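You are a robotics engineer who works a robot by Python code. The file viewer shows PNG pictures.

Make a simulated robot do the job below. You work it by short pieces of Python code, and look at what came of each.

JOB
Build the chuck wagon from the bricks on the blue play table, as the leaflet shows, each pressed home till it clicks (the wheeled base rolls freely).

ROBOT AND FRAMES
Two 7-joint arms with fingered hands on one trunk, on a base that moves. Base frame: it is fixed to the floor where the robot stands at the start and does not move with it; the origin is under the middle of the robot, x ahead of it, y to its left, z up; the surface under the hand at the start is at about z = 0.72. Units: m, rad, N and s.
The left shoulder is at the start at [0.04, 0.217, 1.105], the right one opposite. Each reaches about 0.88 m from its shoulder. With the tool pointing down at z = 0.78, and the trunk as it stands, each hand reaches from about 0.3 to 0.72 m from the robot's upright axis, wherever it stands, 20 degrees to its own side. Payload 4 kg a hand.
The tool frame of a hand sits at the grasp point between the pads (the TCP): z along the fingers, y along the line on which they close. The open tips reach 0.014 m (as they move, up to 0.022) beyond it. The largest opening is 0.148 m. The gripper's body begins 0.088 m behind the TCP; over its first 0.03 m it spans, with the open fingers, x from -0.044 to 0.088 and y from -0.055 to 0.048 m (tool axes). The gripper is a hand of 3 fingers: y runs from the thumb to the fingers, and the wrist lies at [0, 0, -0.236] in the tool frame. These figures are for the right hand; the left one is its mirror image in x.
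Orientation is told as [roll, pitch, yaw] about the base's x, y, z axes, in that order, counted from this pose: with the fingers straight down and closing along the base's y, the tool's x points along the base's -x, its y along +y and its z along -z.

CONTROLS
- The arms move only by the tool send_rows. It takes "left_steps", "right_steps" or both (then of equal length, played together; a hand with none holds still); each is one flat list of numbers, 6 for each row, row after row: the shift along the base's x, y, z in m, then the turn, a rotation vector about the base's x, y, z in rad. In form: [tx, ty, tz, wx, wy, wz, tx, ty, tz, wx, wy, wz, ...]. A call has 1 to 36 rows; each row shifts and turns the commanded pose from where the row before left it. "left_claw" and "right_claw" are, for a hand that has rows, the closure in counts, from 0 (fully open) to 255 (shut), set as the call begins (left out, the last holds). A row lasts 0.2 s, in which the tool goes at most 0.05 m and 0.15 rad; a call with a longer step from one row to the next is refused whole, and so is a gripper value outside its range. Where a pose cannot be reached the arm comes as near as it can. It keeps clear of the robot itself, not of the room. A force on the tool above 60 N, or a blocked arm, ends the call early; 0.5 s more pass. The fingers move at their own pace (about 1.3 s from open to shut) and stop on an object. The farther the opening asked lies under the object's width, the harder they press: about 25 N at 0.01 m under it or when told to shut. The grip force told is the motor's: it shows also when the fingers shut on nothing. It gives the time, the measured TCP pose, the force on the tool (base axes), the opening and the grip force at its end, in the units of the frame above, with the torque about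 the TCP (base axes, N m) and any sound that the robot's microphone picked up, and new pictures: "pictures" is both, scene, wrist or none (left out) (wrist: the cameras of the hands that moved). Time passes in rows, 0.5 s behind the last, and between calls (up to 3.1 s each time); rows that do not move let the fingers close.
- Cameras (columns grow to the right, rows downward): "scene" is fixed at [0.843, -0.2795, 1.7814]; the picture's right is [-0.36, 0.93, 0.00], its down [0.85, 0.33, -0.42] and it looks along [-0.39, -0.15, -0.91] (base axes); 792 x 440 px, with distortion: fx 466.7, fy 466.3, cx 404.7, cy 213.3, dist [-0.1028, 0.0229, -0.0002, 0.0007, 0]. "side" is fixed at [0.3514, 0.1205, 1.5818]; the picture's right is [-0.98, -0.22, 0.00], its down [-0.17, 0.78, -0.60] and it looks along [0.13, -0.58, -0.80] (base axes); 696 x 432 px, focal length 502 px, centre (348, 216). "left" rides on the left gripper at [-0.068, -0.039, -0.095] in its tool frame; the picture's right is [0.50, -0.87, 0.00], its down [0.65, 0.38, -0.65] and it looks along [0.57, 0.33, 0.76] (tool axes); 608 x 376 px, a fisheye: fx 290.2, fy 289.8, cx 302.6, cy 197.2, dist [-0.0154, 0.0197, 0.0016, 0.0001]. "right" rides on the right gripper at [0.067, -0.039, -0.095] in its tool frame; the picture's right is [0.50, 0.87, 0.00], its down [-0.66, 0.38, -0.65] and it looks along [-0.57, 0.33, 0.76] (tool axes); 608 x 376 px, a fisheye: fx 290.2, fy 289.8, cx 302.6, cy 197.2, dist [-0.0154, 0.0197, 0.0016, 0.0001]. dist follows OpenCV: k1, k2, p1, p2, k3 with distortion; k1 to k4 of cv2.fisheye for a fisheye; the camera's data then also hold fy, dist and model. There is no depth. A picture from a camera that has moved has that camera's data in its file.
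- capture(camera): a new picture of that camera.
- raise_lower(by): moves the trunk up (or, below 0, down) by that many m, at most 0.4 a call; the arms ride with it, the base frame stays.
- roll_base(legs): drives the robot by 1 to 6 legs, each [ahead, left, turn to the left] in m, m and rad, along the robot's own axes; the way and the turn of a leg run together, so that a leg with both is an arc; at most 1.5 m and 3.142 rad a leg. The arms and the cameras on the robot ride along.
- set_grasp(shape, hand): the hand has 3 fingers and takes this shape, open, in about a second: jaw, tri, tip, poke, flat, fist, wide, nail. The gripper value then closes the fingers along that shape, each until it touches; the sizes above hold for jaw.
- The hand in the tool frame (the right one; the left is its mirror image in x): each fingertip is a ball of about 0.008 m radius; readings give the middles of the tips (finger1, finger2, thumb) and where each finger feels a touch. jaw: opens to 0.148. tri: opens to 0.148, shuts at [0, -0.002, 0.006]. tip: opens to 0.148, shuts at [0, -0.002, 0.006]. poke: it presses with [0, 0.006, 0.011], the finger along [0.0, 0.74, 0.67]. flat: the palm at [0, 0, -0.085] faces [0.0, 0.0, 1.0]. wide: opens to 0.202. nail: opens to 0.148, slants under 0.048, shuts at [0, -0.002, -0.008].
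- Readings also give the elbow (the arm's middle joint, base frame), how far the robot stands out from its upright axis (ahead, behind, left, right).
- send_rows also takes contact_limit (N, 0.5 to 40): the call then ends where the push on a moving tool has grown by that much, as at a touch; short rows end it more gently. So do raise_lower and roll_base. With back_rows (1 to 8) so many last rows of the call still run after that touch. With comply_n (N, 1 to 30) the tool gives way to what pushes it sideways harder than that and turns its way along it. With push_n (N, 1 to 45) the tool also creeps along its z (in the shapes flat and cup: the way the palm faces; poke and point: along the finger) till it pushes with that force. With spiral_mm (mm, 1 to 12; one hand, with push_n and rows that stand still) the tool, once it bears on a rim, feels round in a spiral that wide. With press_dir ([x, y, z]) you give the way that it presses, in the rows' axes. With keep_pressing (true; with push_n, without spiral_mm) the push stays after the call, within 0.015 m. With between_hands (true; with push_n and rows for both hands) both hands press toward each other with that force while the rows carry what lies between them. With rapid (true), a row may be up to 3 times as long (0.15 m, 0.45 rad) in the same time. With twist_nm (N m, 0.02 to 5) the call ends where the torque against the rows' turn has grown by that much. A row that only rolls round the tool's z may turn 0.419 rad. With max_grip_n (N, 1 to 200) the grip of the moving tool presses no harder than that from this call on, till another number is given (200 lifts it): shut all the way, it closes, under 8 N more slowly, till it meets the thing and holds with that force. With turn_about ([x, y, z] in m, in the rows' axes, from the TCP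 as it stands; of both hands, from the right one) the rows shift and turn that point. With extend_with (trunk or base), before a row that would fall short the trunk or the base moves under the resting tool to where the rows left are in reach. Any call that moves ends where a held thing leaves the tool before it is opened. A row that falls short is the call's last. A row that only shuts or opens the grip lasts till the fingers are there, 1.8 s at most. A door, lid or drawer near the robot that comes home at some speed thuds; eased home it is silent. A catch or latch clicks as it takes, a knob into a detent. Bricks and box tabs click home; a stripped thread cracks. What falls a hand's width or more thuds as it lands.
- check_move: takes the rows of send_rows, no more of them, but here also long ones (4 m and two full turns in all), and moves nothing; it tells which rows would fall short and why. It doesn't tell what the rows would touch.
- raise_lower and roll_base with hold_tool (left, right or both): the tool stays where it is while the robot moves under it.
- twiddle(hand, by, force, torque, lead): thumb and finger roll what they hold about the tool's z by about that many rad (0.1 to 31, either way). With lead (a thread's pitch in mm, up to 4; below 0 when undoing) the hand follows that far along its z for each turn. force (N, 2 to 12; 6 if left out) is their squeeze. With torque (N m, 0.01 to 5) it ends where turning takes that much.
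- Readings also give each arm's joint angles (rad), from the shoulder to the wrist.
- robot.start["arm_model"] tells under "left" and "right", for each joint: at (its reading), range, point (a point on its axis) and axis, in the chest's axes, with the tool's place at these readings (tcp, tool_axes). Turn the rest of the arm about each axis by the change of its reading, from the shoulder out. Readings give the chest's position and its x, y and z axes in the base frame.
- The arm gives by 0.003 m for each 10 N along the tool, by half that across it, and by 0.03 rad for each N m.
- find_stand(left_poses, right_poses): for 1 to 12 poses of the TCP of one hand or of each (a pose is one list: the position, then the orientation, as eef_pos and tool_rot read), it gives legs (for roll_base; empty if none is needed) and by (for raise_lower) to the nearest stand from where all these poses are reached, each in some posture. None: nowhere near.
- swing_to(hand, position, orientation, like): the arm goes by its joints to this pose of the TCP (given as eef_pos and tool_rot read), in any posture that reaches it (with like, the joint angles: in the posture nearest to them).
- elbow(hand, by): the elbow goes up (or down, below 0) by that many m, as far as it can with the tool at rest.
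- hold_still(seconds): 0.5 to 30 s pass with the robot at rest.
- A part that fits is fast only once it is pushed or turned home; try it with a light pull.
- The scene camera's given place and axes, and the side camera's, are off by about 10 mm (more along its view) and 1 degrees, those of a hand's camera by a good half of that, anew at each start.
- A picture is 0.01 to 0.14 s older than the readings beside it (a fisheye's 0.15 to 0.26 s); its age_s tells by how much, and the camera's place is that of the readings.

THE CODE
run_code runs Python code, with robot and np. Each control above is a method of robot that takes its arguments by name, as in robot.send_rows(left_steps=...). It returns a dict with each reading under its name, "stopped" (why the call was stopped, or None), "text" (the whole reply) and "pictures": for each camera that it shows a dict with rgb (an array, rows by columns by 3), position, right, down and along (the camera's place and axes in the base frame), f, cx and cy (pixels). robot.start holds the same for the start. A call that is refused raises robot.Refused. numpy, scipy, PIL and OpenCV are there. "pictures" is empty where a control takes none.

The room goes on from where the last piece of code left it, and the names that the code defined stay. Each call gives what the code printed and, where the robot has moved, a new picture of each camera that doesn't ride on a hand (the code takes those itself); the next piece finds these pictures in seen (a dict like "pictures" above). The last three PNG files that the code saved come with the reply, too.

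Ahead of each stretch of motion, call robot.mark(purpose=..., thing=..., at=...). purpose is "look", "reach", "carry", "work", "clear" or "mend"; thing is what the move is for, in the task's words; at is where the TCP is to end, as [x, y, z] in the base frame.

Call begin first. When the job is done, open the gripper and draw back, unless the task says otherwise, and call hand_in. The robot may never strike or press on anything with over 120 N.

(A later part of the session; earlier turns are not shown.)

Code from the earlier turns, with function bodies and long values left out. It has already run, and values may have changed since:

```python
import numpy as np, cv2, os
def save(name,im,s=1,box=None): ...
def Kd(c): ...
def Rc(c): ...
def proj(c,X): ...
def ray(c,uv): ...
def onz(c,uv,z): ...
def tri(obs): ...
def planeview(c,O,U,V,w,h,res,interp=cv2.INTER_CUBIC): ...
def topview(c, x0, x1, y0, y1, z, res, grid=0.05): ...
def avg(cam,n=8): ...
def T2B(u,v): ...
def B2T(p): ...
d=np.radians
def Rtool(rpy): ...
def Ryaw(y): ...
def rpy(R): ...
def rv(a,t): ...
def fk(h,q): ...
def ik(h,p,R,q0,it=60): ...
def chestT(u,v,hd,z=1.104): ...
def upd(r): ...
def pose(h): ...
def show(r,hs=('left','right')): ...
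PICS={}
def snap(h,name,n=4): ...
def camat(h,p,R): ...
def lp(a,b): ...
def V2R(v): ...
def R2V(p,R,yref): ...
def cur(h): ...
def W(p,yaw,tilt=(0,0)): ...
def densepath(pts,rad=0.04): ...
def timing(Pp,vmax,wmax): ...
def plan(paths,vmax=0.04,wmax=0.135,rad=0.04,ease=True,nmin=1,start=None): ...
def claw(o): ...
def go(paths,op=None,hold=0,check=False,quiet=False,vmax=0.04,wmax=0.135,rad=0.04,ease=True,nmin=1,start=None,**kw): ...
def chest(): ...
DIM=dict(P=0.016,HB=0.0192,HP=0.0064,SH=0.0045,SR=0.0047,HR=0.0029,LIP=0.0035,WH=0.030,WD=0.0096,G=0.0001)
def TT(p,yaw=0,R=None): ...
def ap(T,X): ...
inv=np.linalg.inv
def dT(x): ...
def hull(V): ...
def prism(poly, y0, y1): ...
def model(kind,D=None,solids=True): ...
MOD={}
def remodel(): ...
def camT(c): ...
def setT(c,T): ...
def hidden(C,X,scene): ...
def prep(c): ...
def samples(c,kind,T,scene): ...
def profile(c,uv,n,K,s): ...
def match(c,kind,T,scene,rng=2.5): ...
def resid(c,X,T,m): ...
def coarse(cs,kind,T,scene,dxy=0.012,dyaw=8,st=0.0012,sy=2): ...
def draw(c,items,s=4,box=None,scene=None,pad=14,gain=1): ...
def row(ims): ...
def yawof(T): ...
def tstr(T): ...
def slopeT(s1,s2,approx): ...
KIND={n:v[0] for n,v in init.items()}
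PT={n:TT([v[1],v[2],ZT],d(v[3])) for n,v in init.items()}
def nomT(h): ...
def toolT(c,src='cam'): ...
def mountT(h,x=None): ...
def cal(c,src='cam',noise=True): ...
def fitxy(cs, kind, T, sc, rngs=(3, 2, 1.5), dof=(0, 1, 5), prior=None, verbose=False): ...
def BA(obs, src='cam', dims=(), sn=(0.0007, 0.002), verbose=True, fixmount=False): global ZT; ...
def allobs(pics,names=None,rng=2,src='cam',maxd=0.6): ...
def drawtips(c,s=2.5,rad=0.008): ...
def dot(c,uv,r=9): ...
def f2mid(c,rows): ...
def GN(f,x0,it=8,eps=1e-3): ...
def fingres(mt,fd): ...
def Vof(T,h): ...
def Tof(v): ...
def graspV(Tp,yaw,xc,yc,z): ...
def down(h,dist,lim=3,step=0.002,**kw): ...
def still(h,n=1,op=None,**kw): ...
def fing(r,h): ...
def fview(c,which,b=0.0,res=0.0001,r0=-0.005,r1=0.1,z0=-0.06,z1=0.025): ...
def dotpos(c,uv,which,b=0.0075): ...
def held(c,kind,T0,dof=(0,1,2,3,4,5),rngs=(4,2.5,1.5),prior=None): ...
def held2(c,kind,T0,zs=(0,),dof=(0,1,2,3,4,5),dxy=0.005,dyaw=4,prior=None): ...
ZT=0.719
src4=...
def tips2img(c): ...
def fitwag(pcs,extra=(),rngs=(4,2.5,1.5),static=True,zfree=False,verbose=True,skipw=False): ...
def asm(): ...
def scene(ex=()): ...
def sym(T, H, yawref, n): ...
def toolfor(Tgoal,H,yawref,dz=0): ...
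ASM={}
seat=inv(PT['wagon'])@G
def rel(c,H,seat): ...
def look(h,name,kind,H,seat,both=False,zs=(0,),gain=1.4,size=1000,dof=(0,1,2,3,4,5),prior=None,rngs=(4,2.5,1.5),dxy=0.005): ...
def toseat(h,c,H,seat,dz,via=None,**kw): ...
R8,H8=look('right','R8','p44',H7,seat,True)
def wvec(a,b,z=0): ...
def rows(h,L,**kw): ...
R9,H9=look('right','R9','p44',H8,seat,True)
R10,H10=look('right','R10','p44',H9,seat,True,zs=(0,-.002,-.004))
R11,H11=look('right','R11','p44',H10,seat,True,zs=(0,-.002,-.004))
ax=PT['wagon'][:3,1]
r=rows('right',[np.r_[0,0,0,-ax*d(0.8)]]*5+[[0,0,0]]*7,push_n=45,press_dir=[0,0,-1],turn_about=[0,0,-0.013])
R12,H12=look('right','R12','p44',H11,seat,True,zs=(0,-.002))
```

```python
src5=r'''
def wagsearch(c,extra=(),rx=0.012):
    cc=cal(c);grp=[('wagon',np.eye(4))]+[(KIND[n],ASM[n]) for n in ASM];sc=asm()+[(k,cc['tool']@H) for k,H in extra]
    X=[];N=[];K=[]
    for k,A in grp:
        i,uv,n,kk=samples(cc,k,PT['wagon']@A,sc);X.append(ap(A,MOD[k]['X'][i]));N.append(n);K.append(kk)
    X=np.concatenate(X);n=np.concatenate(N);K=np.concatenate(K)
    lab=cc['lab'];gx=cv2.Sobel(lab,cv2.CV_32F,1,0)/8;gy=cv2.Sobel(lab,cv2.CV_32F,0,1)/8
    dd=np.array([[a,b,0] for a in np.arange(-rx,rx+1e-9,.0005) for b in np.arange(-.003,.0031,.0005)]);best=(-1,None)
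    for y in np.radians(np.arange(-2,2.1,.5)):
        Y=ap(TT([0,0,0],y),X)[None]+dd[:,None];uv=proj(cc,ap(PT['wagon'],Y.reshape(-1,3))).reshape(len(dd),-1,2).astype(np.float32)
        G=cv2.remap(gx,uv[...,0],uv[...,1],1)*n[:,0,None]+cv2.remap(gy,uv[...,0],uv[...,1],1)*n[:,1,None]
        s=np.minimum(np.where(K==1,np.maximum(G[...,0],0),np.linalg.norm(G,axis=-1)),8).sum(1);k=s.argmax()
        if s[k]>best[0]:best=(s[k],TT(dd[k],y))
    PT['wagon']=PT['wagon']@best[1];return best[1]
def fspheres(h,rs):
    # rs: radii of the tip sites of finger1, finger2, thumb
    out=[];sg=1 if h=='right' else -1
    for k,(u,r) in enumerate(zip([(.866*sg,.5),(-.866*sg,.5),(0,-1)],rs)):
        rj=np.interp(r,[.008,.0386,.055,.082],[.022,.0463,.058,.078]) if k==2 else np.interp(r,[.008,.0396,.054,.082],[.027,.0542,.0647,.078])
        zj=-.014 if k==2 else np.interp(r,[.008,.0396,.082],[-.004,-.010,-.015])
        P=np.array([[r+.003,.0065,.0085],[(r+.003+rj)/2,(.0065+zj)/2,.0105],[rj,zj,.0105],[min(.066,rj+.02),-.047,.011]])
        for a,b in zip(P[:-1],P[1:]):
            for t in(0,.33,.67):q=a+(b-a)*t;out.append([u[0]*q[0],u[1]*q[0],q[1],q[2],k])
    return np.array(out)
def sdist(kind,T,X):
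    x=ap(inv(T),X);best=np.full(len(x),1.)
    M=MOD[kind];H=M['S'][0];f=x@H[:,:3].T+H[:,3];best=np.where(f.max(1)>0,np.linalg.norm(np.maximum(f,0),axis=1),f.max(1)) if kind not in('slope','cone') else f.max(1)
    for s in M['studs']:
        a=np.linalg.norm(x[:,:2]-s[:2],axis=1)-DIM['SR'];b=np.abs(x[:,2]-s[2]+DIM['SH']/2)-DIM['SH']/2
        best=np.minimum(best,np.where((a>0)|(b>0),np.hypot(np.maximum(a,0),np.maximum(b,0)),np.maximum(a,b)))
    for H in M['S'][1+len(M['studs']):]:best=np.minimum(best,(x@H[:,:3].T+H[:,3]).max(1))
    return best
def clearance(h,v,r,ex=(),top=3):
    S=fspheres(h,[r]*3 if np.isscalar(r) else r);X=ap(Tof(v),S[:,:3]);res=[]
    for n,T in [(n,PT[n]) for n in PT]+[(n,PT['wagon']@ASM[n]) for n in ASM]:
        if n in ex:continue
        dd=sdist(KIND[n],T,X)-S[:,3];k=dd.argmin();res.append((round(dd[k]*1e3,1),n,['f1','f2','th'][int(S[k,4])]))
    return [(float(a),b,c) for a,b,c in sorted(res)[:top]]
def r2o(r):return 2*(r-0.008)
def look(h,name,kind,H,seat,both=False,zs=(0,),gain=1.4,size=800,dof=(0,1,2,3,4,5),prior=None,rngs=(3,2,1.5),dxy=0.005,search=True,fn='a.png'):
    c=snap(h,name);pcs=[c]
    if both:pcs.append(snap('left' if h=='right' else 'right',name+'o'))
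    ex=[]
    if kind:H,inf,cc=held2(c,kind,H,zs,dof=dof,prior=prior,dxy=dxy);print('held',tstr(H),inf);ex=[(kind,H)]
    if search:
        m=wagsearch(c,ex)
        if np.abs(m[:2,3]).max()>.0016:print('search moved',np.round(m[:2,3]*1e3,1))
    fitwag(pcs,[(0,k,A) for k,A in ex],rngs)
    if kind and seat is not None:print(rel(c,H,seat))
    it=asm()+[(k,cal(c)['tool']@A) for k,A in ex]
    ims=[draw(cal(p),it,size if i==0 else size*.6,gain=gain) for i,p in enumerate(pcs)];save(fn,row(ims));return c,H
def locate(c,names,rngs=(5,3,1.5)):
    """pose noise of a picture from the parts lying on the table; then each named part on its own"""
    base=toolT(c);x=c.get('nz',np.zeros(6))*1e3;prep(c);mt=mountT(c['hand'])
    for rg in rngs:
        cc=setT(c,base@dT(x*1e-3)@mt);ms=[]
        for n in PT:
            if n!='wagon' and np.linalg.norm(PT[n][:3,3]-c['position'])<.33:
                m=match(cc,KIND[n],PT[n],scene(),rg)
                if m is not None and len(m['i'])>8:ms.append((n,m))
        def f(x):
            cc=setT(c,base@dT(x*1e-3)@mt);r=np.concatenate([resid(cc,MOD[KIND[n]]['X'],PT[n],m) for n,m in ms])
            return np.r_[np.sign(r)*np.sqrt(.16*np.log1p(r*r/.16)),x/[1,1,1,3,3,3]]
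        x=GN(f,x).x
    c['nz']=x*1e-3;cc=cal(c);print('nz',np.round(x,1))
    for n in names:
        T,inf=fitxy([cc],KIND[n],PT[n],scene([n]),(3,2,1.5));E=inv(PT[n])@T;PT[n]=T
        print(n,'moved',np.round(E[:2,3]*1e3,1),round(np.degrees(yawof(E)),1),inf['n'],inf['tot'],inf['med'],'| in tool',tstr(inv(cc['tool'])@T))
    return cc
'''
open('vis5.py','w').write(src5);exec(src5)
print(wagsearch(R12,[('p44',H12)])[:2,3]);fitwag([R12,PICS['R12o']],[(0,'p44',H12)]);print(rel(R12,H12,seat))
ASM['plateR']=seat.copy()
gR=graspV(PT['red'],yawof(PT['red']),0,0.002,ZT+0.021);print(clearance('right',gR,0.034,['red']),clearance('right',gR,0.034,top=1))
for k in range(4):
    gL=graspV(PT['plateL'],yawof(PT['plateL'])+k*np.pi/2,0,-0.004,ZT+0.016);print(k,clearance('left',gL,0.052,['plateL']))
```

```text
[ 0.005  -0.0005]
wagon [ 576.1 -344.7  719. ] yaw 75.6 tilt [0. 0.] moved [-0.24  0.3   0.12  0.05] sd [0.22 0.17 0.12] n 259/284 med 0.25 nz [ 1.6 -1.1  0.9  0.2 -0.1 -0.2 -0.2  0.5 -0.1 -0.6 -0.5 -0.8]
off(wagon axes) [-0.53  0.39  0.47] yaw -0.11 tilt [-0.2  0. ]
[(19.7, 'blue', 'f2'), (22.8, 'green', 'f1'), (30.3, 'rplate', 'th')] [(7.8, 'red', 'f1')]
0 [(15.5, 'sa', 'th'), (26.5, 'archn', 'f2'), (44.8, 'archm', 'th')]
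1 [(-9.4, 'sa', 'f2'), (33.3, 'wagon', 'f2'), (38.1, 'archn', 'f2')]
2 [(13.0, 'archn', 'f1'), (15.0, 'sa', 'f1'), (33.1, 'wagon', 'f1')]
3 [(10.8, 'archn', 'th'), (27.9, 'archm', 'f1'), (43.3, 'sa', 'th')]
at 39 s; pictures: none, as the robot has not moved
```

```python
DIM['WH']=0.0317;remodel();ASM['plateR'][2,3]=DIM['WH']
def mark(purpose,thing,at): robot.mark(purpose=purpose,thing=thing,at=[round(float(x),4) for x in at[:3]])
def release(h,thing,op,up=0.03,wait=2):
    mark('clear',thing,pose(h)[0]+[0,0,up])
    n=int(np.ceil((up-0.005)/0.02));return rows(h,[[0,0,0.0005]]*wait+[[0,0,0.004]]+[[0,0,(up-0.005)/n]]*n,**{h+'_claw':claw(op)})
r=release('right','right tan 4x4 plate',0.082)
gL=graspV(PT['plateL'],yawof(PT['plateL']),0,-0.004,ZT+0.0152+0.006)
mark('reach','left tan 4x4 plate',gL)
c0=cur('right')
r=go({'right':[c0+[-0.02,-0.06,0.03,0,0,0],gR+[0,0,0.085,0,0,0],gR+[0,0,0.06,0,0,0]],'left':[gL+[0,0,0.04,0,0,0],gL]},op={'right':0.056,'left':0.09})
L13=snap('left','L13');cc=locate(L13,['plateL']);save('a.png',draw(cc,scene(),2,(0,0,608,376)))
R13=snap('right','R13');cc=locate(R13,['red']);save('b.png',draw(cc,scene(),2,(0,0,608,376)))
```

```text
t=40.9 stopped=None
  right p [ 0.5676 -0.3774  0.7784] rot [  1.6  -0.2 -14.1] F [-0.7, 0.7, -0.7] open 0.0827 gf 0.1 q [ 1.31  0.12 -1.54  1.77 -2.46  1.94  2.44]
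t=45.0 stopped=None
  right p [ 0.5016 -0.6323  0.8002] rot [ 0.2 -0.1 13.4] F [-0.3, -0.2, -0.1] open 0.0559 gf 0.0 q [ 1.45  0.79 -1.61  2.   -2.26  1.79  1.62]
  left p [ 0.5585 -0.163   0.7402] rot [-0.2 -0.2 36.8] F [-0.9, 0.2, 0.9] open 0.09 gf 0.0 q [ 1.37  1.03 -1.84  2.39 -2.46  1.62  0.39]
   miss mm [-0.4  1.1  0.2] deg [ 0.03  0.25 -0.06]
   miss mm [-1.5 -0.1  0. ] deg [-0.02 -0.03 -0.24]
nz [ 0.4 -0.1 -0.3  0.3 -0.7 -0. ]
plateL moved [-0. -0.] 0.1 246 248 0.19 | in tool [-2.5 -4.4 20.6] yaw 179.9 tilt [-0.2 -0.2]
nz [ 2.  -0.2 -0.4 -1.4 -0.4  0.3]
red moved [-0. -0.] -0.2 105 110 0.18 | in tool [-1.6  1.1 81.6] yaw -179.8 tilt [-0.2  0.3]
at 45 s; pictures: scene, side, a.png, b.png
```

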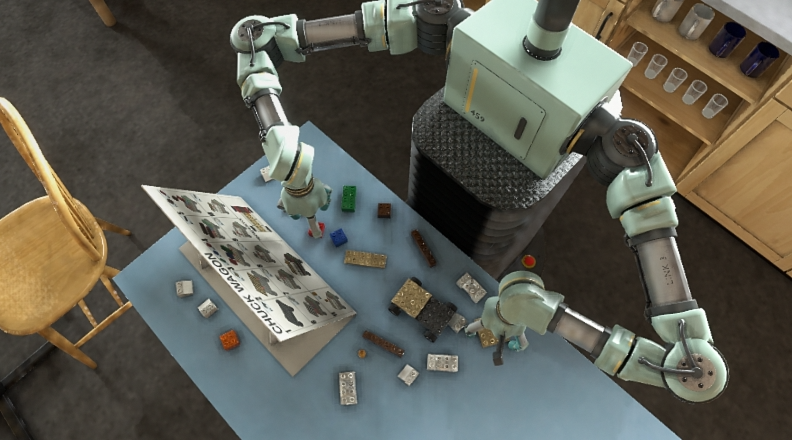

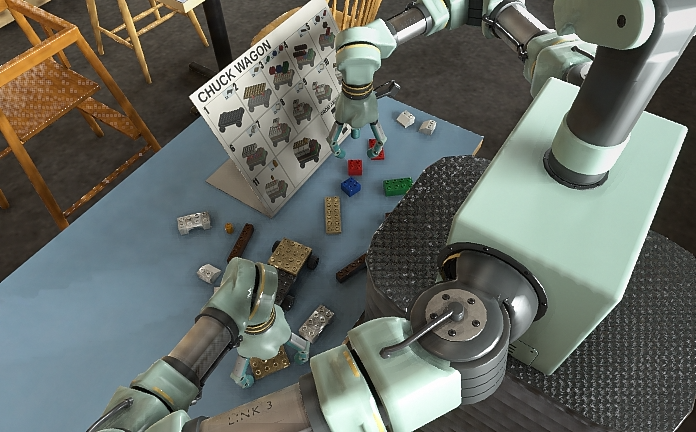

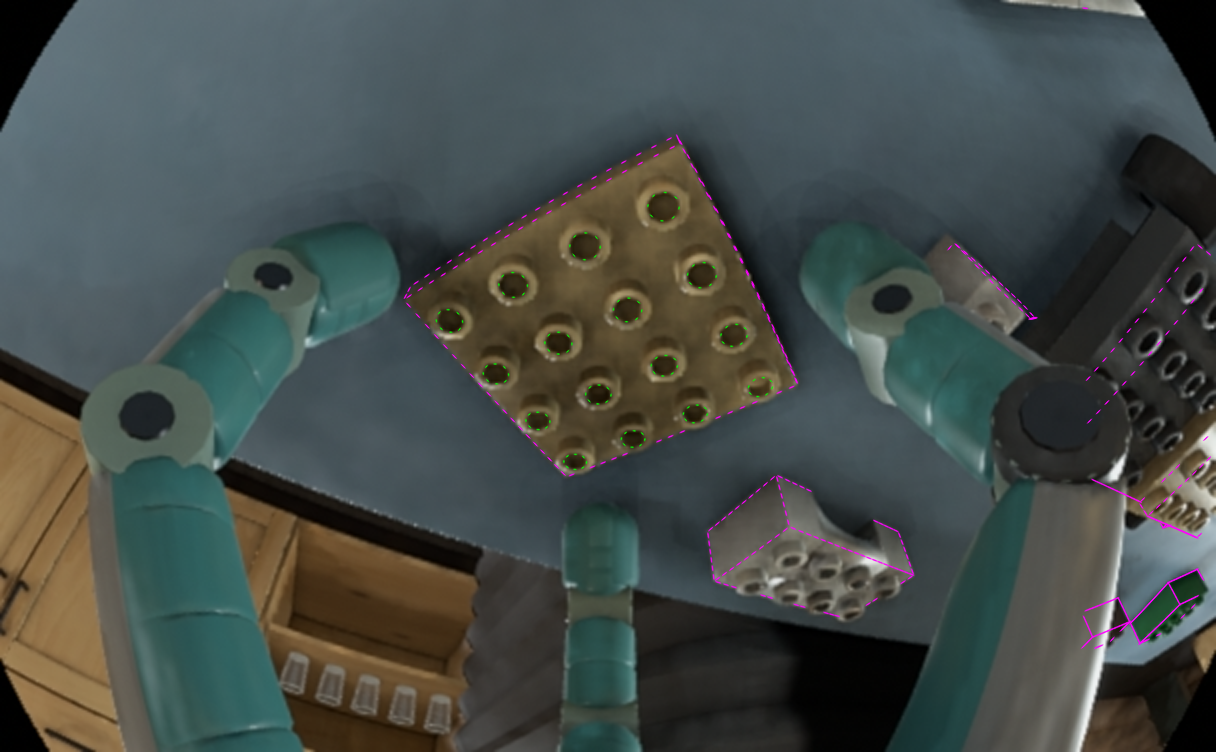

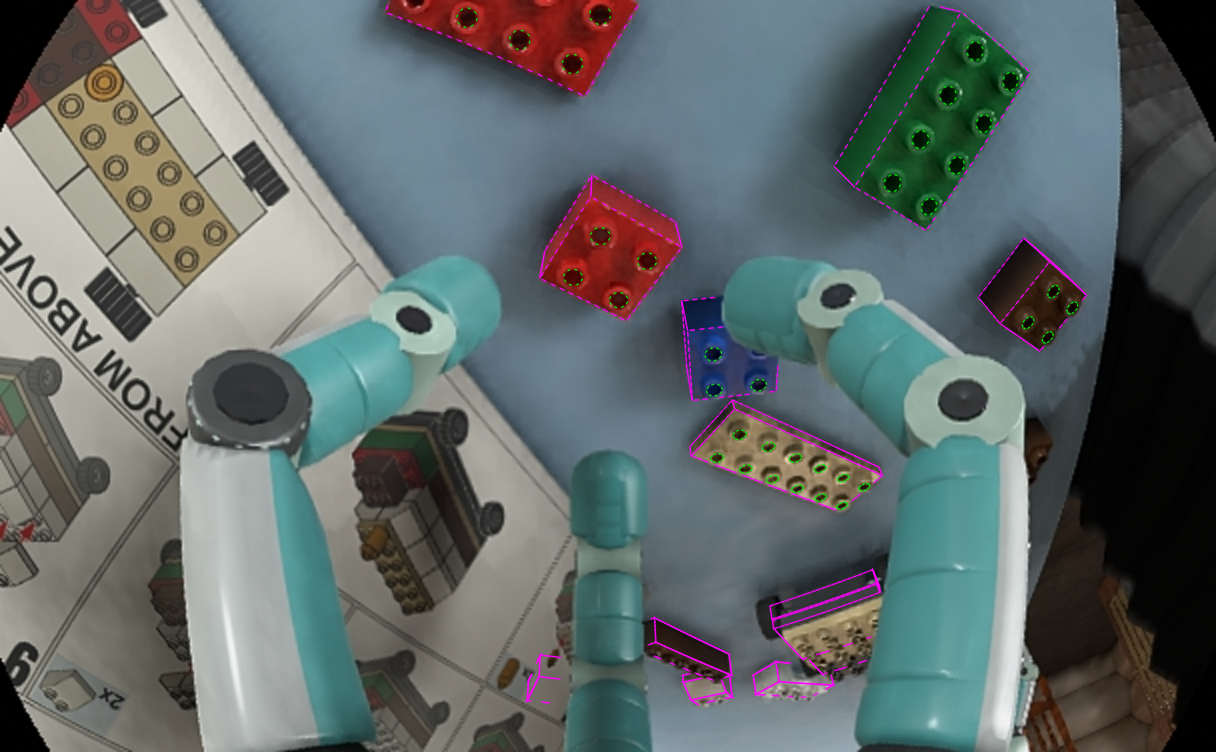

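```python
PT['wagon']=PT['wagon']@TT([0.016,0,0]);print(wagsearch(L13,rx=0.008)[:2,3]);fitwag([L13,R13]);cc=locate(L13,['sa','plateL'])
s=Vof(cal(L13)['tool'],'left');g=graspV(PT['plateL'],yawof(PT['plateL']),0,-0.004,s[2]-0.002)
dv=g-s;print(dv)
r=rows('left',[dv[:3]]+[[0,0,-0.0015]]*6,contact_limit=2.5);fing(r,'left')
r=rows('left',[[0,0,0.0002]]+[[0,0,0]]*4,left_claw=255,max_grip_n=15);fing(r,'left')
L14=snap('left','L14');H,inf,cc=held2(L14,'p44',inv(cal(L14)['tool'])@PT['plateL']);print(tstr(H),inf)
mark('carry','left tan 4x4 plate',[0.59,-0.3,0.77])
r=rows('left',[[0,0,0.004],[0,0,0.006]]);fing(r,'left')
L15=snap('left','L15');H,inf,cc=held2(L15,'p44',H,(0,.003,.006,.01));print(tstr(H),inf,tstr(cal(L15)['tool']@H))
save('a.png',draw(cc,[('p44',H)],2,(0,0,608,376)))
```

```text
[0.0045 0.001 ]
wagon [ 580.5 -324.8  719. ] yaw 76.5 tilt [0. 0.] moved [-0.19 -0.33  0.39  0.03] sd [0.56 0.24 0.17] n 203/209 med 0.28 nz [ 0.5 -0.1 -0.2 -0.8 -0.4 -0.5  1.9 -0.2 -0.3 -0.7  0.4  0. ]
nz [ 0.4 -0.1 -0.3  0.2 -0.8 -0.4]
sa moved [-0.9 -0. ] -3.0 23 32 0.26 | in tool [ 34.5 -77.9  20.7] yaw -29.9 tilt [-0.2 -0.2]
plateL moved [-0. -0.] 0.0 246 248 0.19 | in tool [-2.5 -4.4 20.6] yaw 179.9 tilt [-0.2 -0.2]
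[ 0.00233692  0.00111978 -0.002       0.00142355  0.00029801  0.00453344]
t=46.5 stopped=stopped in row 5 (left hand): the force on the tool changed by as much as was asked; the commanded pose now lies on the row's line, as far along as the tool got
  left p [ 0.5615 -0.1616  0.7349] rot [-0.1 -0.1 36.8] F [-0.4, 0.2, 1.7] open 0.0896 gf 0.0 q [ 1.36  1.03 -1.84  2.37 -2.46  1.61  0.38]
{'left_fingertips': [[-0.0465, 0.0276, 0.0061], [0.045, 0.0256, 0.0066], [-0.0005, -0.0533, 0.0062]], 'left_touch': [None, [0.0461, 0.0275, 0.0142], None]}
t=48.5 stopped=None
  left p [ 0.5629 -0.1626  0.7362] rot [-0.2  0.  36.8] F [0.8, -0.6, 3.1] open 0.0637 gf 5.0 q [ 1.36  1.03 -1.83  2.37 -2.46  1.61  0.37]
{'left_fingertips': [[-0.0357, 0.0192, 0.0062], [0.0359, 0.0196, 0.005], [0.0002, -0.0381, 0.0058]], 'left_touch': [[-0.0308, 0.0198, 0.0101], [0.0307, 0.0202, 0.01], [0.0004, -0.0337, 0.0094]]}
[ 0.9 -2.3 17.5] yaw 180.0 tilt [ 0.1 -0.3] {'n': 211, 'tot': 216, 'med': 0.26, 'sd': array([0.09, 0.06, 0.14, 0.15, 0.16, 0.08])}
t=49.5 stopped=None
  left p [ 0.5606 -0.1629  0.7442] rot [-0.1  0.  36.8] F [-0.7, -0.6, -0.3] open 0.0573 gf 8.9 q [ 1.38  1.03 -1.82  2.38 -2.44  1.63  0.37]
{'left_fingertips': [[-0.0335, 0.0166, 0.0061], [0.0353, 0.0168, 0.0047], [-0.0001, -0.0304, 0.0034]], 'left_touch': [[-0.0313, 0.0193, 0.0126], [0.0319, 0.0202, 0.0136], [0.0, -0.0338, 0.0128]]}
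[ 0.6 -4.7 21. ] yaw 179.4 tilt [-0. -3.] {'n': 177, 'tot': 183, 'med': 0.22, 'sd': array([0.1 , 0.07, 0.17, 0.21, 0.18, 0.09])} [ 562.4 -167.7  722.9] yaw 37.4 tilt [ 1.8 -2.3]
at 50 s; pictures: scene, side, a.png
```

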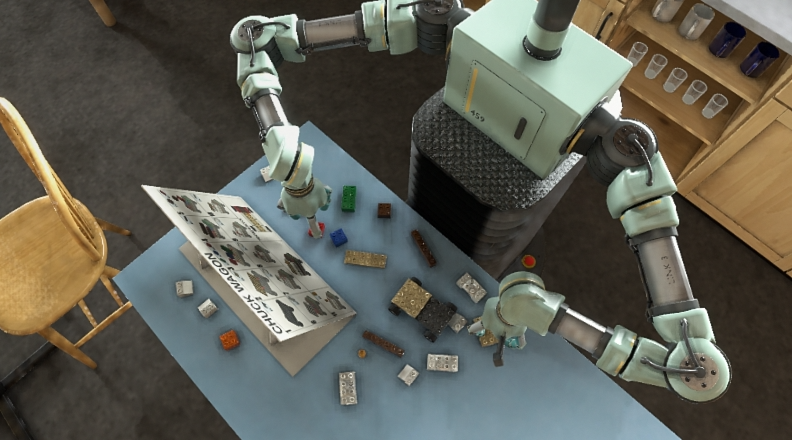

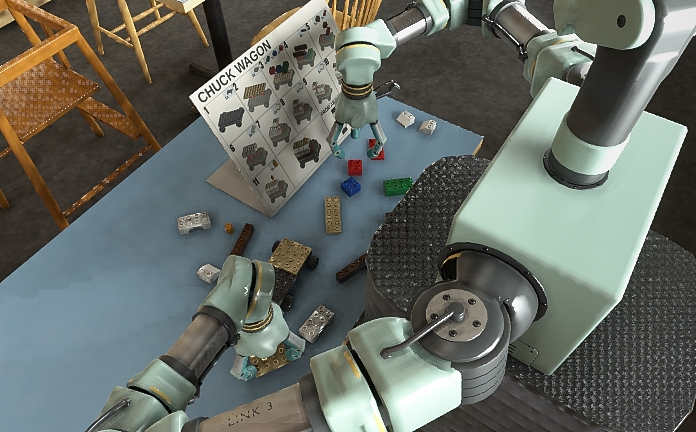

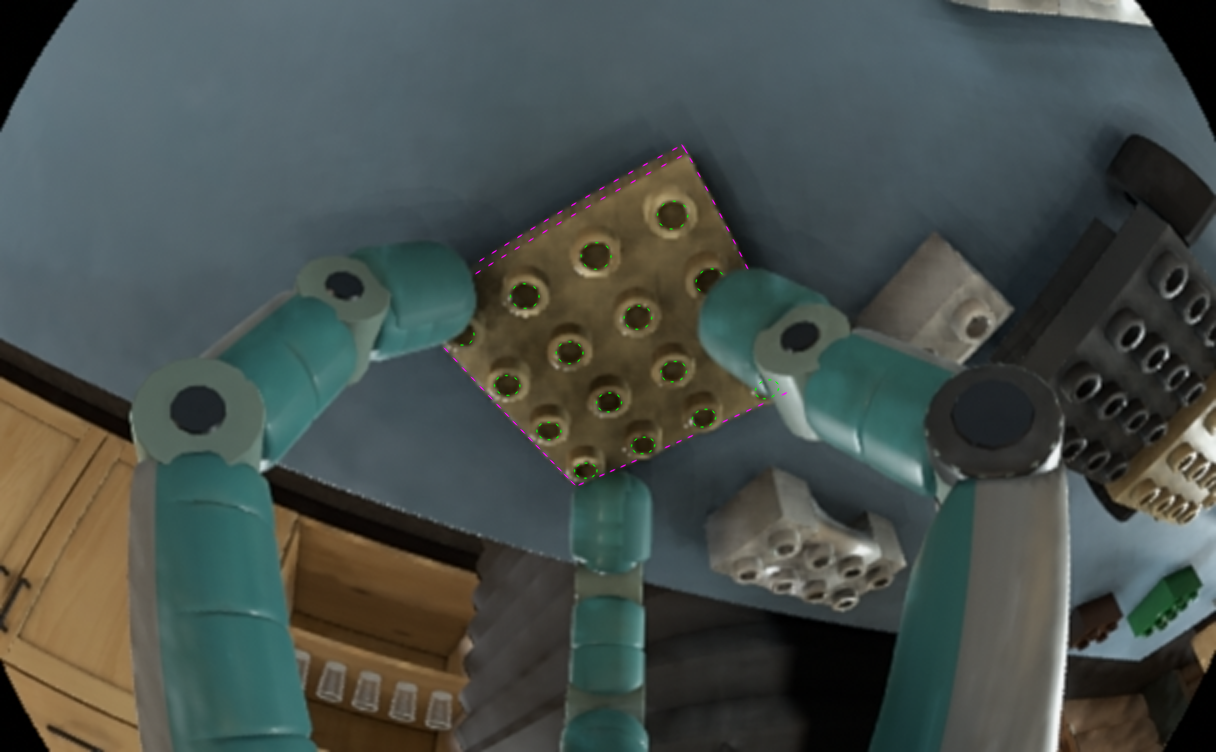

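```python
del PT['plateL']
seat=TT([0.032,0,DIM['WH']]);G=sym(PT['wagon']@seat,H,d(166),4);seat=inv(PT['wagon'])@G
v=toolfor(G,H,d(166),0.013);c0=Vof(cal(L15)['tool'],'left')
mid=c0+[0,0,0.045,d(20),0,0]
path=[mid,v+[0.0,0.012,0.015,-d(5),0,0],v]
go({'left':path},check=True)
mark('carry','left tan 4x4 plate',v)
r=go({'left':path},vmax=0.025,rad=0.03,start={'left':c0});fing(r,'left')
c,H=look('left','L16','p44',H,seat,zs=(0,.002))
```

```text
18 rows: every row is in reach
left fingertips at the last pose, as now bent (base frame): [[0.55, -0.306, 0.779], [0.617, -0.324, 0.78], [0.595, -0.269, 0.784]]
t=54.0 stopped=None
  left p [ 0.5851 -0.299   0.7876] rot [ -2.9  -0.2 165.8] F [0.3, -0.2, 0.5] open 0.0553 gf 14.6 q [ 1.23  0.6  -1.38  2.12 -2.59  2.19  2.42]
   miss mm [-0.9  0.2  3.2] deg [-0.09 -0.11  0.17]
{'left_fingertips': [[-0.0335, 0.0166, 0.0061], [0.0339, 0.0161, 0.0056], [-0.0001, -0.0299, 0.0045]], 'left_touch': [[-0.0307, 0.0181, 0.0153], [0.0317, 0.0185, 0.0144], [0.0, -0.0323, 0.013]]}
held [ 0.3 -3.7 21.2] yaw 179.7 tilt [ 0.2 -2.1] {'n': 179, 'tot': 189, 'med': 0.2, 'sd': array([0.09, 0.05, 0.14, 0.2 , 0.18, 0.09])}
search moved [-2.  0.]
wagon [ 580.4 -325.7  719. ] yaw 76.2 tilt [0. 0.] moved [ 1.18 -0.08  0.23  0.01] sd [0.27 0.23 0.16] n 147/155 med 0.22 nz [-0.  -1.2 -0.1  0.4 -0.3  1.1]
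off(wagon axes) [1.00e-02 2.13e+00 1.49e+01] yaw -0.13 tilt [-0.8 -0.4]
at 54 s; pictures: scene, side, a.png
```

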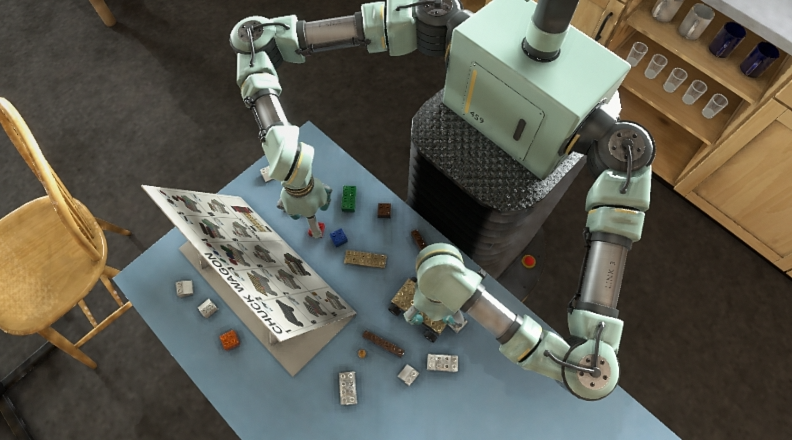

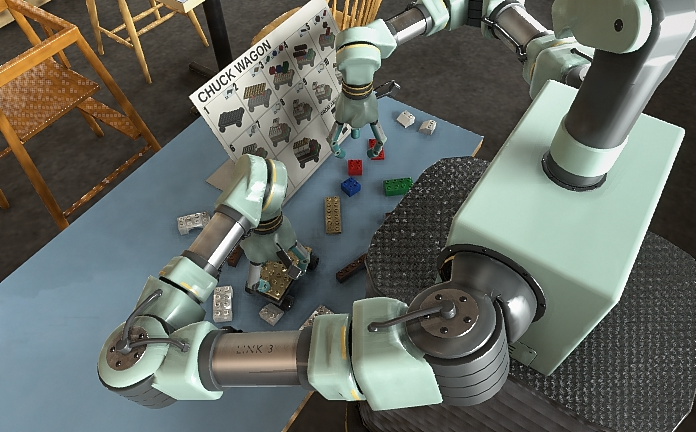

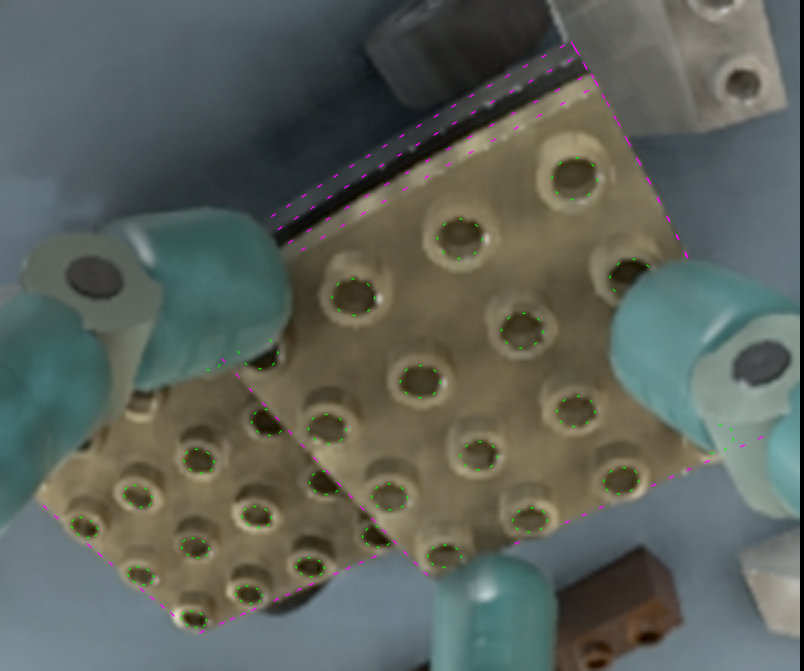

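```python
np.set_printoptions(suppress=True)
def shifted(seat,a,b): return TT([a*1e-3,b*1e-3,0])@seat
r=toseat('left',c,H,shifted(seat,0.3,0),0.0068,vmax=0.005)
c,H=look('left','L17','p44',H,seat)
```

```text
t=55.7 stopped=None
  left p [ 0.5886 -0.2984  0.7779] rot [ -2.2   0.2 166.4] F [-0.5, -0.1, 0.3] open 0.0553 gf 14.8 q [ 1.21  0.61 -1.38  2.12 -2.6   2.17  2.42]
   miss mm [ 1.9  0.2 -0.7] deg [0.47 0.16 0.  ]
held [ 0.3 -3.7 21.2] yaw 179.7 tilt [ 0.1 -2.2] {'n': 177, 'tot': 189, 'med': 0.21, 'sd': array([0.09, 0.05, 0.15, 0.21, 0.18, 0.1 ])}
wagon [ 580.5 -325.6  719. ] yaw 76.2 tilt [0. 0.] moved [-0.88  0.4   0.48  0.  ] sd [0.28 0.23 0.15] n 149/155 med 0.25 nz [-1.  -0.4 -1.4 -0.2 -0.5  1.2]
off(wagon axes) [ 0.79 -0.55  6.95] yaw 0.38 tilt [-0.1 -0. ]
at 56 s; pictures: scene, side, a.png
```

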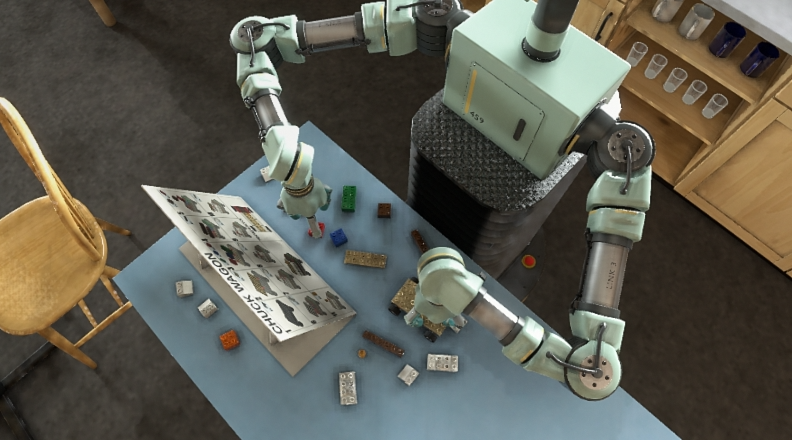

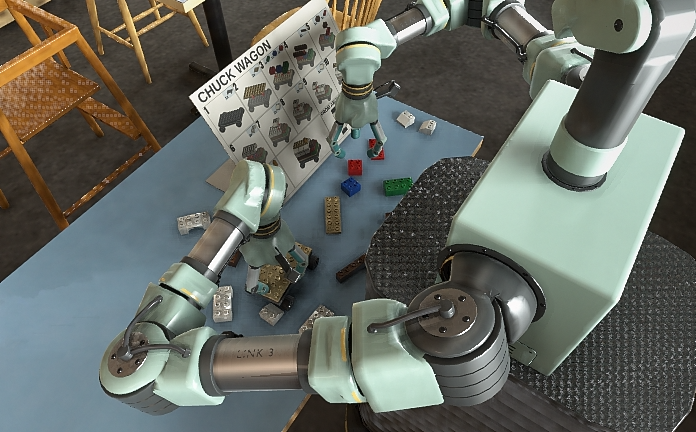

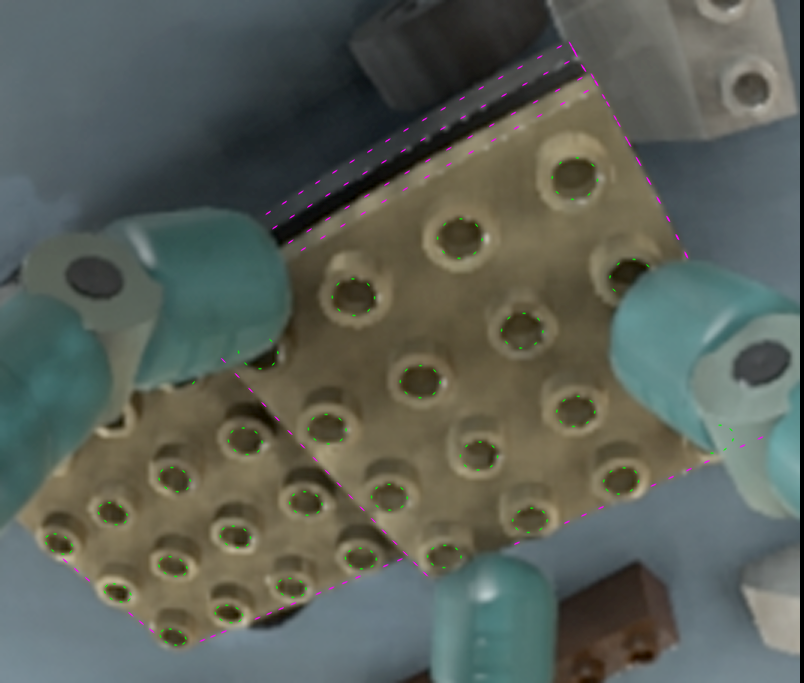

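```python
mark('work','left tan 4x4 plate',pose('left')[0]-[0,0,0.008])
r=rows('left',[np.r_[wvec(-.5,.5,-1.2),0,0,-d(.3)]]+[[0,0,-0.0012]]*6,contact_limit=4)
c,H=look('left','L18','p44',H,seat)
E=inv(PT['wagon'])@cal(c)['tool']@H;off=(E[:3,3]-seat[:3,3])*1e3
if np.hypot(*off[:2])<1.2 and off[2]<5.3:
    ax=PT['wagon'][:3,1]
    r=rows('left',[np.r_[0,0,0,ax*d(0.65)]]*6+[[0,0,0]]*7,push_n=45,press_dir=[0,0,-1],turn_about=[0,0,-0.013]);fing(r,'left');print(r['left_ft_torque'])
    c,H=look('left','L19','p44',H,seat,zs=(0,-.002))
```

```text
t=57.1 stopped=stopped in row 5 (left hand): the force on the tool changed by as much as was asked; the commanded pose now lies on the row's line, as far along as the tool got
  left p [ 0.5892 -0.2988  0.7774] rot [ -2.4   0.1 165.8] F [-0.1, -0.2, 0.9] open 0.0553 gf 15.1 q [ 1.2   0.61 -1.38  2.12 -2.6   2.16  2.41]
held [ 0.3 -3.7 21.2] yaw 179.7 tilt [ 0.3 -2.2] {'n': 177, 'tot': 190, 'med': 0.21, 'sd': array([0.09, 0.05, 0.15, 0.2 , 0.19, 0.09])}
wagon [ 580.4 -326.3  719. ] yaw 76.3 tilt [0. 0.] moved [ 0.25  1.5   0.13 -0.02] sd [0.28 0.23 0.15] n 154/155 med 0.23 nz [-1.4 -0.5  0.2 -0.5 -2.   0.7]
off(wagon axes) [ 1.08 -0.55  4.86] yaw -0.26 tilt [-0.2 -0.4]
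at 57 s; pictures: scene, side, a.png
```

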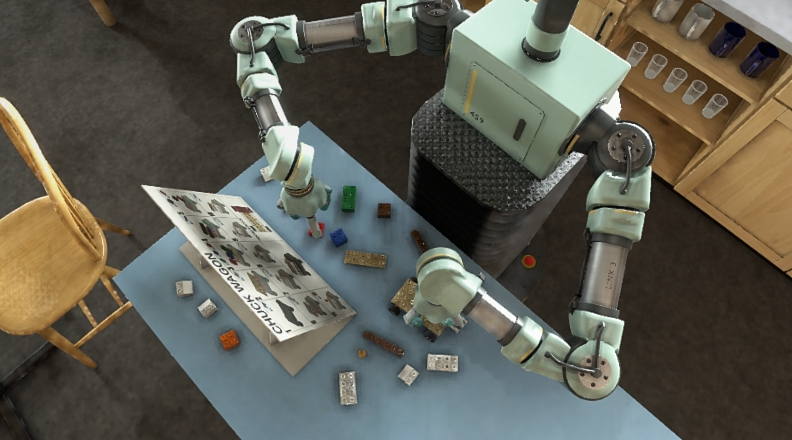

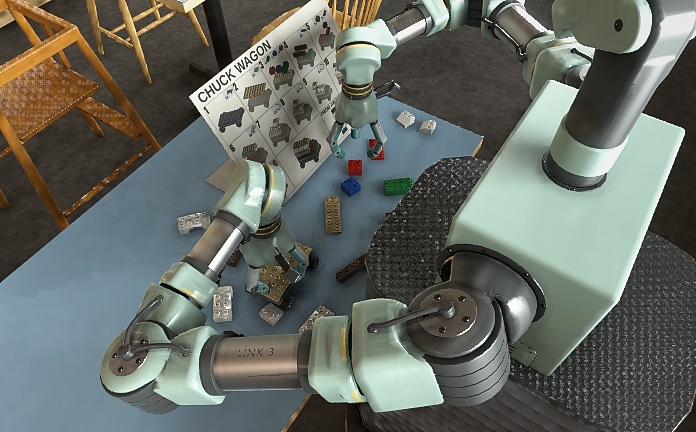

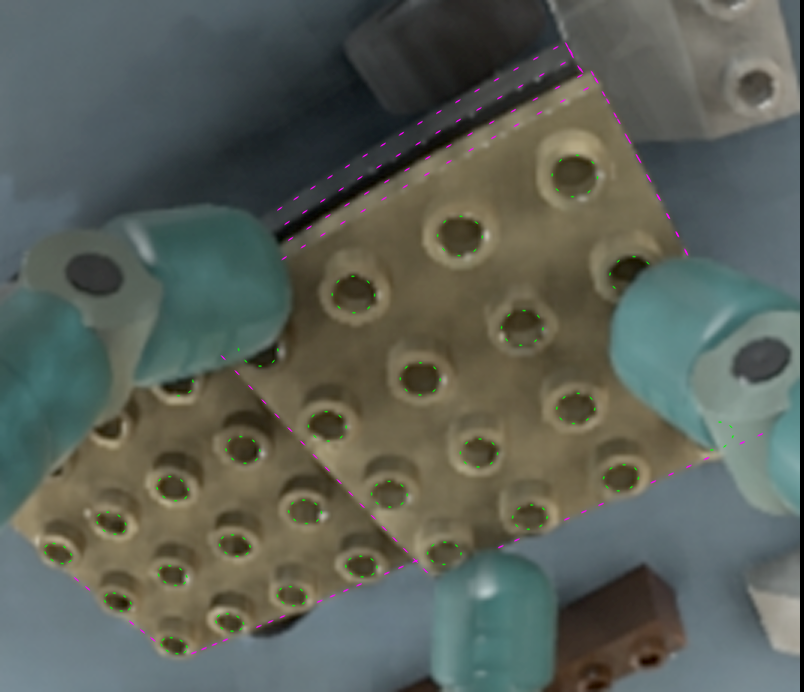

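```python
ax=PT['wagon'][:3,1]
r=rows('left',[np.r_[0,0,0,ax*d(0.65)]]*6+[[0,0,0]]*7,push_n=45,press_dir=[0,0,-1],turn_about=[0,0,-0.013]);fing(r,'left');print(r['left_ft_torque'])
c,H=look('left','L19','p44',H,seat,zs=(0,-.002))
```

```text
t=59.9 stopped=None
  left p [ 0.5881 -0.2996  0.7741] rot [  1.4   0.6 165.7] F [-0.9, 0.6, 45.5] open 0.0579 gf 15.3 q [ 1.15  0.65 -1.33  2.12 -2.59  2.09  2.4 ]
{'left_fingertips': [[-0.0334, 0.0183, 0.0054], [0.0344, 0.0179, 0.0061], [0.0, -0.0243, 0.0007]], 'left_touch': [[-0.0309, 0.0195, 0.0127], [0.0318, 0.0203, 0.0134], [-0.0019, -0.0266, 0.0098]]}
[0.49, 0.1, 0.05]
held [ 0.3  1.3 17.9] yaw 179.7 tilt [0.8 1.5] {'n': 172, 'tot': 185, 'med': 0.25, 'sd': array([0.12, 0.09, 0.19, 0.18, 0.17, 0.1 ])}
search moved [-8.5 -1. ]
wagon [ 578.6 -333.8  719. ] yaw 76.2 tilt [0. 0.] moved [ 0.84  0.91 -0.1  -0.02] sd [0.26 0.22 0.13] n 152/159 med 0.18 nz [-1.  -0.8  0.   0.1 -1.9  0.6]
off(wagon axes) [ 1.27 -0.51  4.66] yaw -0.21 tilt [-0.  -0.4]
at 60 s; pictures: scene, side, a.png
```

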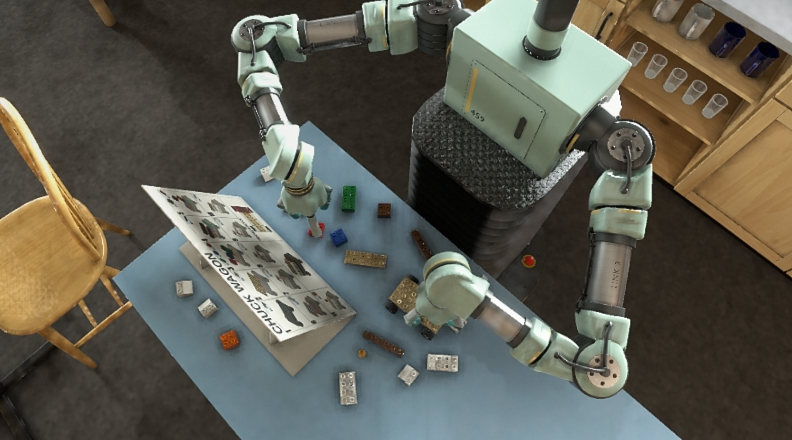

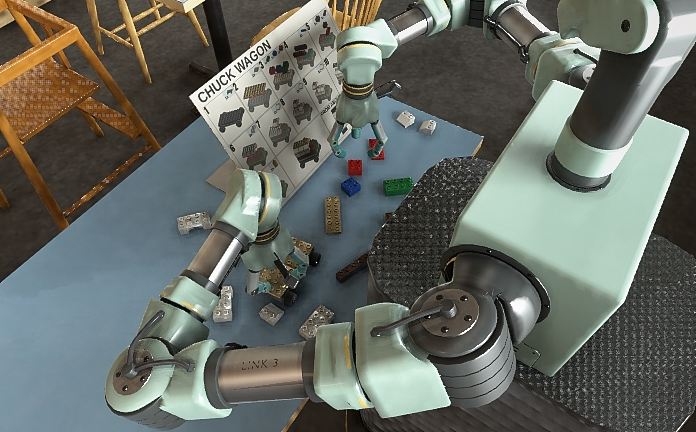

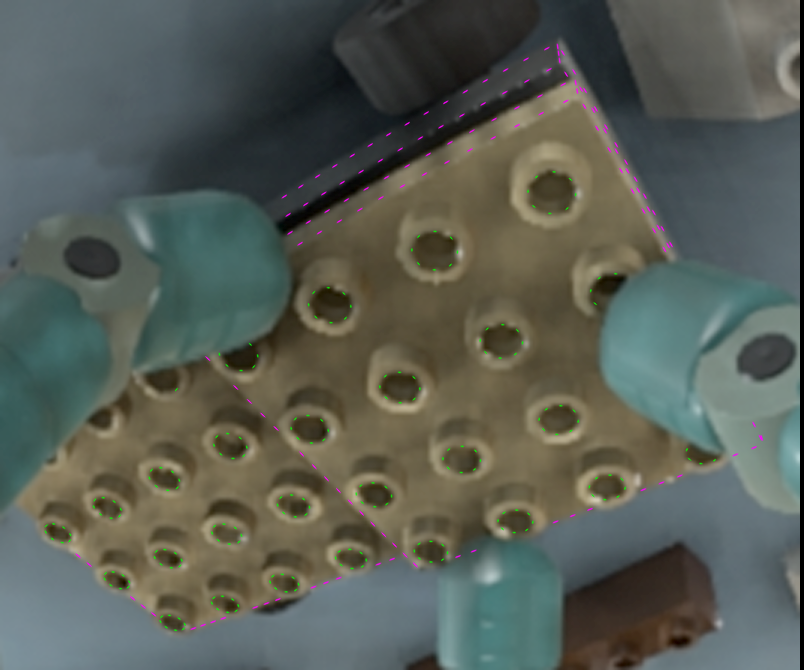

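```python
mark('mend','left tan 4x4 plate',pose('left')[0]+[0,0,0.003])
r=rows('left',[np.r_[0,0,0,-ax*d(0.6)]]*4+[[0,0,0]]*3,push_n=1,press_dir=[0,0,-1],turn_about=[0,0,-0.013]);fing(r,'left')
c,H=look('left','L20','p44',H,seat,zs=(0,.002))
```

```text
t=61.5 stopped=None
  left p [ 0.5891 -0.2978  0.7753] rot [ -0.6   0.2 165.8] F [0.6, -0.4, 1.1] open 0.054 gf 14.7 q [ 1.18  0.63 -1.36  2.13 -2.6   2.13  2.41]
{'left_fingertips': [[-0.034, 0.0152, 0.0065], [0.0348, 0.0151, 0.0051], [-0.0002, -0.0268, 0.0039]], 'left_touch': [[-0.0309, 0.0181, 0.0141], [0.0315, 0.0183, 0.0142], [-0.0005, -0.0284, 0.0114]]}
held [ 0.2 -1.1 19.5] yaw 179.7 tilt [ 0.5 -0.9] {'n': 177, 'tot': 187, 'med': 0.22, 'sd': array([0.09, 0.07, 0.15, 0.19, 0.17, 0.1 ])}
search moved [ 4.5 -2. ]
wagon [ 580.5 -328.9  719. ] yaw 75.1 tilt [0. 0.] moved [ 0.66  1.36 -0.12 -0.03] sd [0.25 0.22 0.13] n 142/158 med 0.42 nz [-1.5 -1.  -0.4 -0.  -1.7  0.7]
off(wagon axes) [1.09 1.57 4.87] yaw 0.83 tilt [ 0.3 -0.4]
at 62 s; pictures: scene, side, a.png
```

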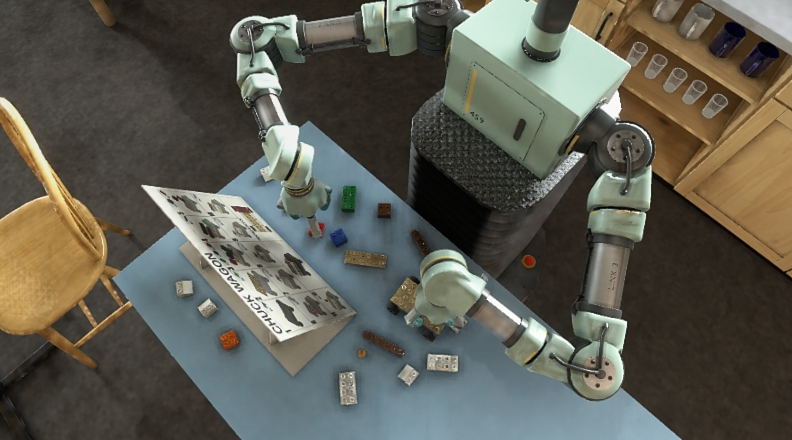

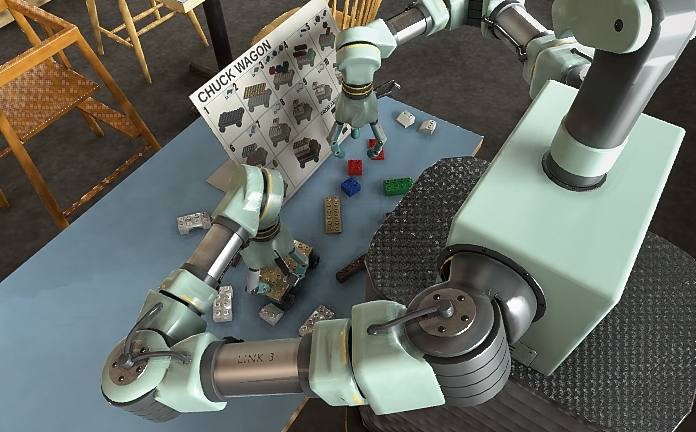

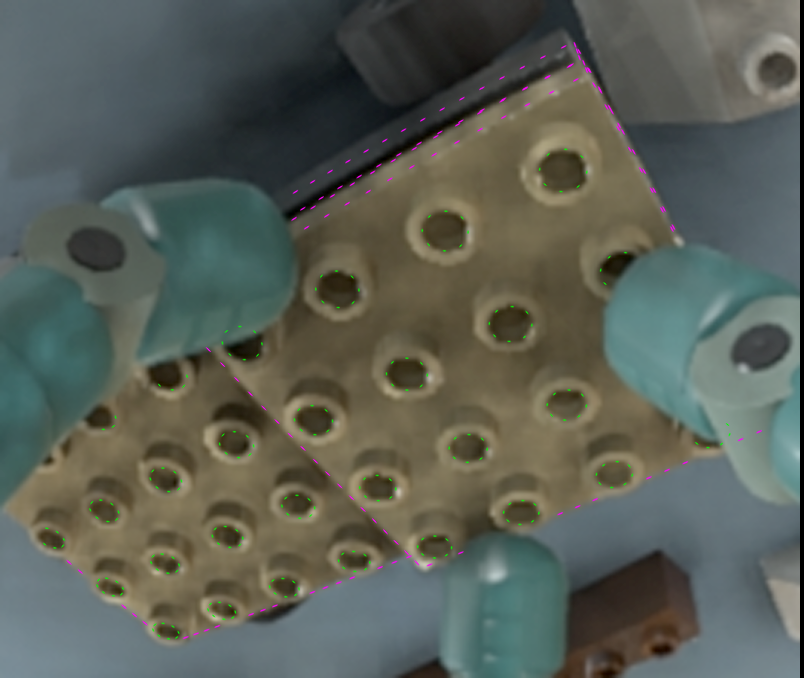

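```python
src4=src4.replace("    for rg in rngs:\n        T,cs=un(x);grp","    for ri,rg in enumerate(list(rngs[:2])+list(rngs[1:])):\n        T,cs=un(x);grp").replace("            for n in(PT if static","            if ri<2 and sum((m['K']==1).sum() for j,k,A,m,g in ms if j==i)>40:\n                for j,k,A,m,g in ms:\n                    if j==i:m['w']=m['w']*np.where(m['K']==1,1,.05)\n            for n in(PT if static")
src5=src5.replace("np.linalg.norm(G,axis=-1)),8).sum(1)","np.linalg.norm(G,axis=-1)*.4),np.where(K==1,12,3)).sum(1)")
open('vis4.py','w').write(src4);open('vis5.py','w').write(src5);exec(src4);exec(src5)
def relook(c,kind,H,seat,size=800,gain=1.4):
    c.pop('nz',None);wagsearch(c,[(kind,H)]);fitwag([c],[(0,kind,H)],(3,2,1.5));print(rel(c,H,seat));save('a.png',draw(cal(c),asm()+[(kind,cal(c)['tool']@H)],size,gain=gain))
relook(c,'p44',H,seat)
```

```text
wagon [ 579.8 -328.7  719. ] yaw 76.3 tilt [0. 0.] moved [0.49 1.25 0.14 0.  ] sd [0.27 0.22 0.14] n 149/153 med 0.20 nz [-1.5 -1.  -0.4  0.3 -1.9  0.7]
off(wagon axes) [1.11 0.14 4.83] yaw -0.31 tilt [ 0.3 -0.4]
at 62 s; pictures: a.png
```

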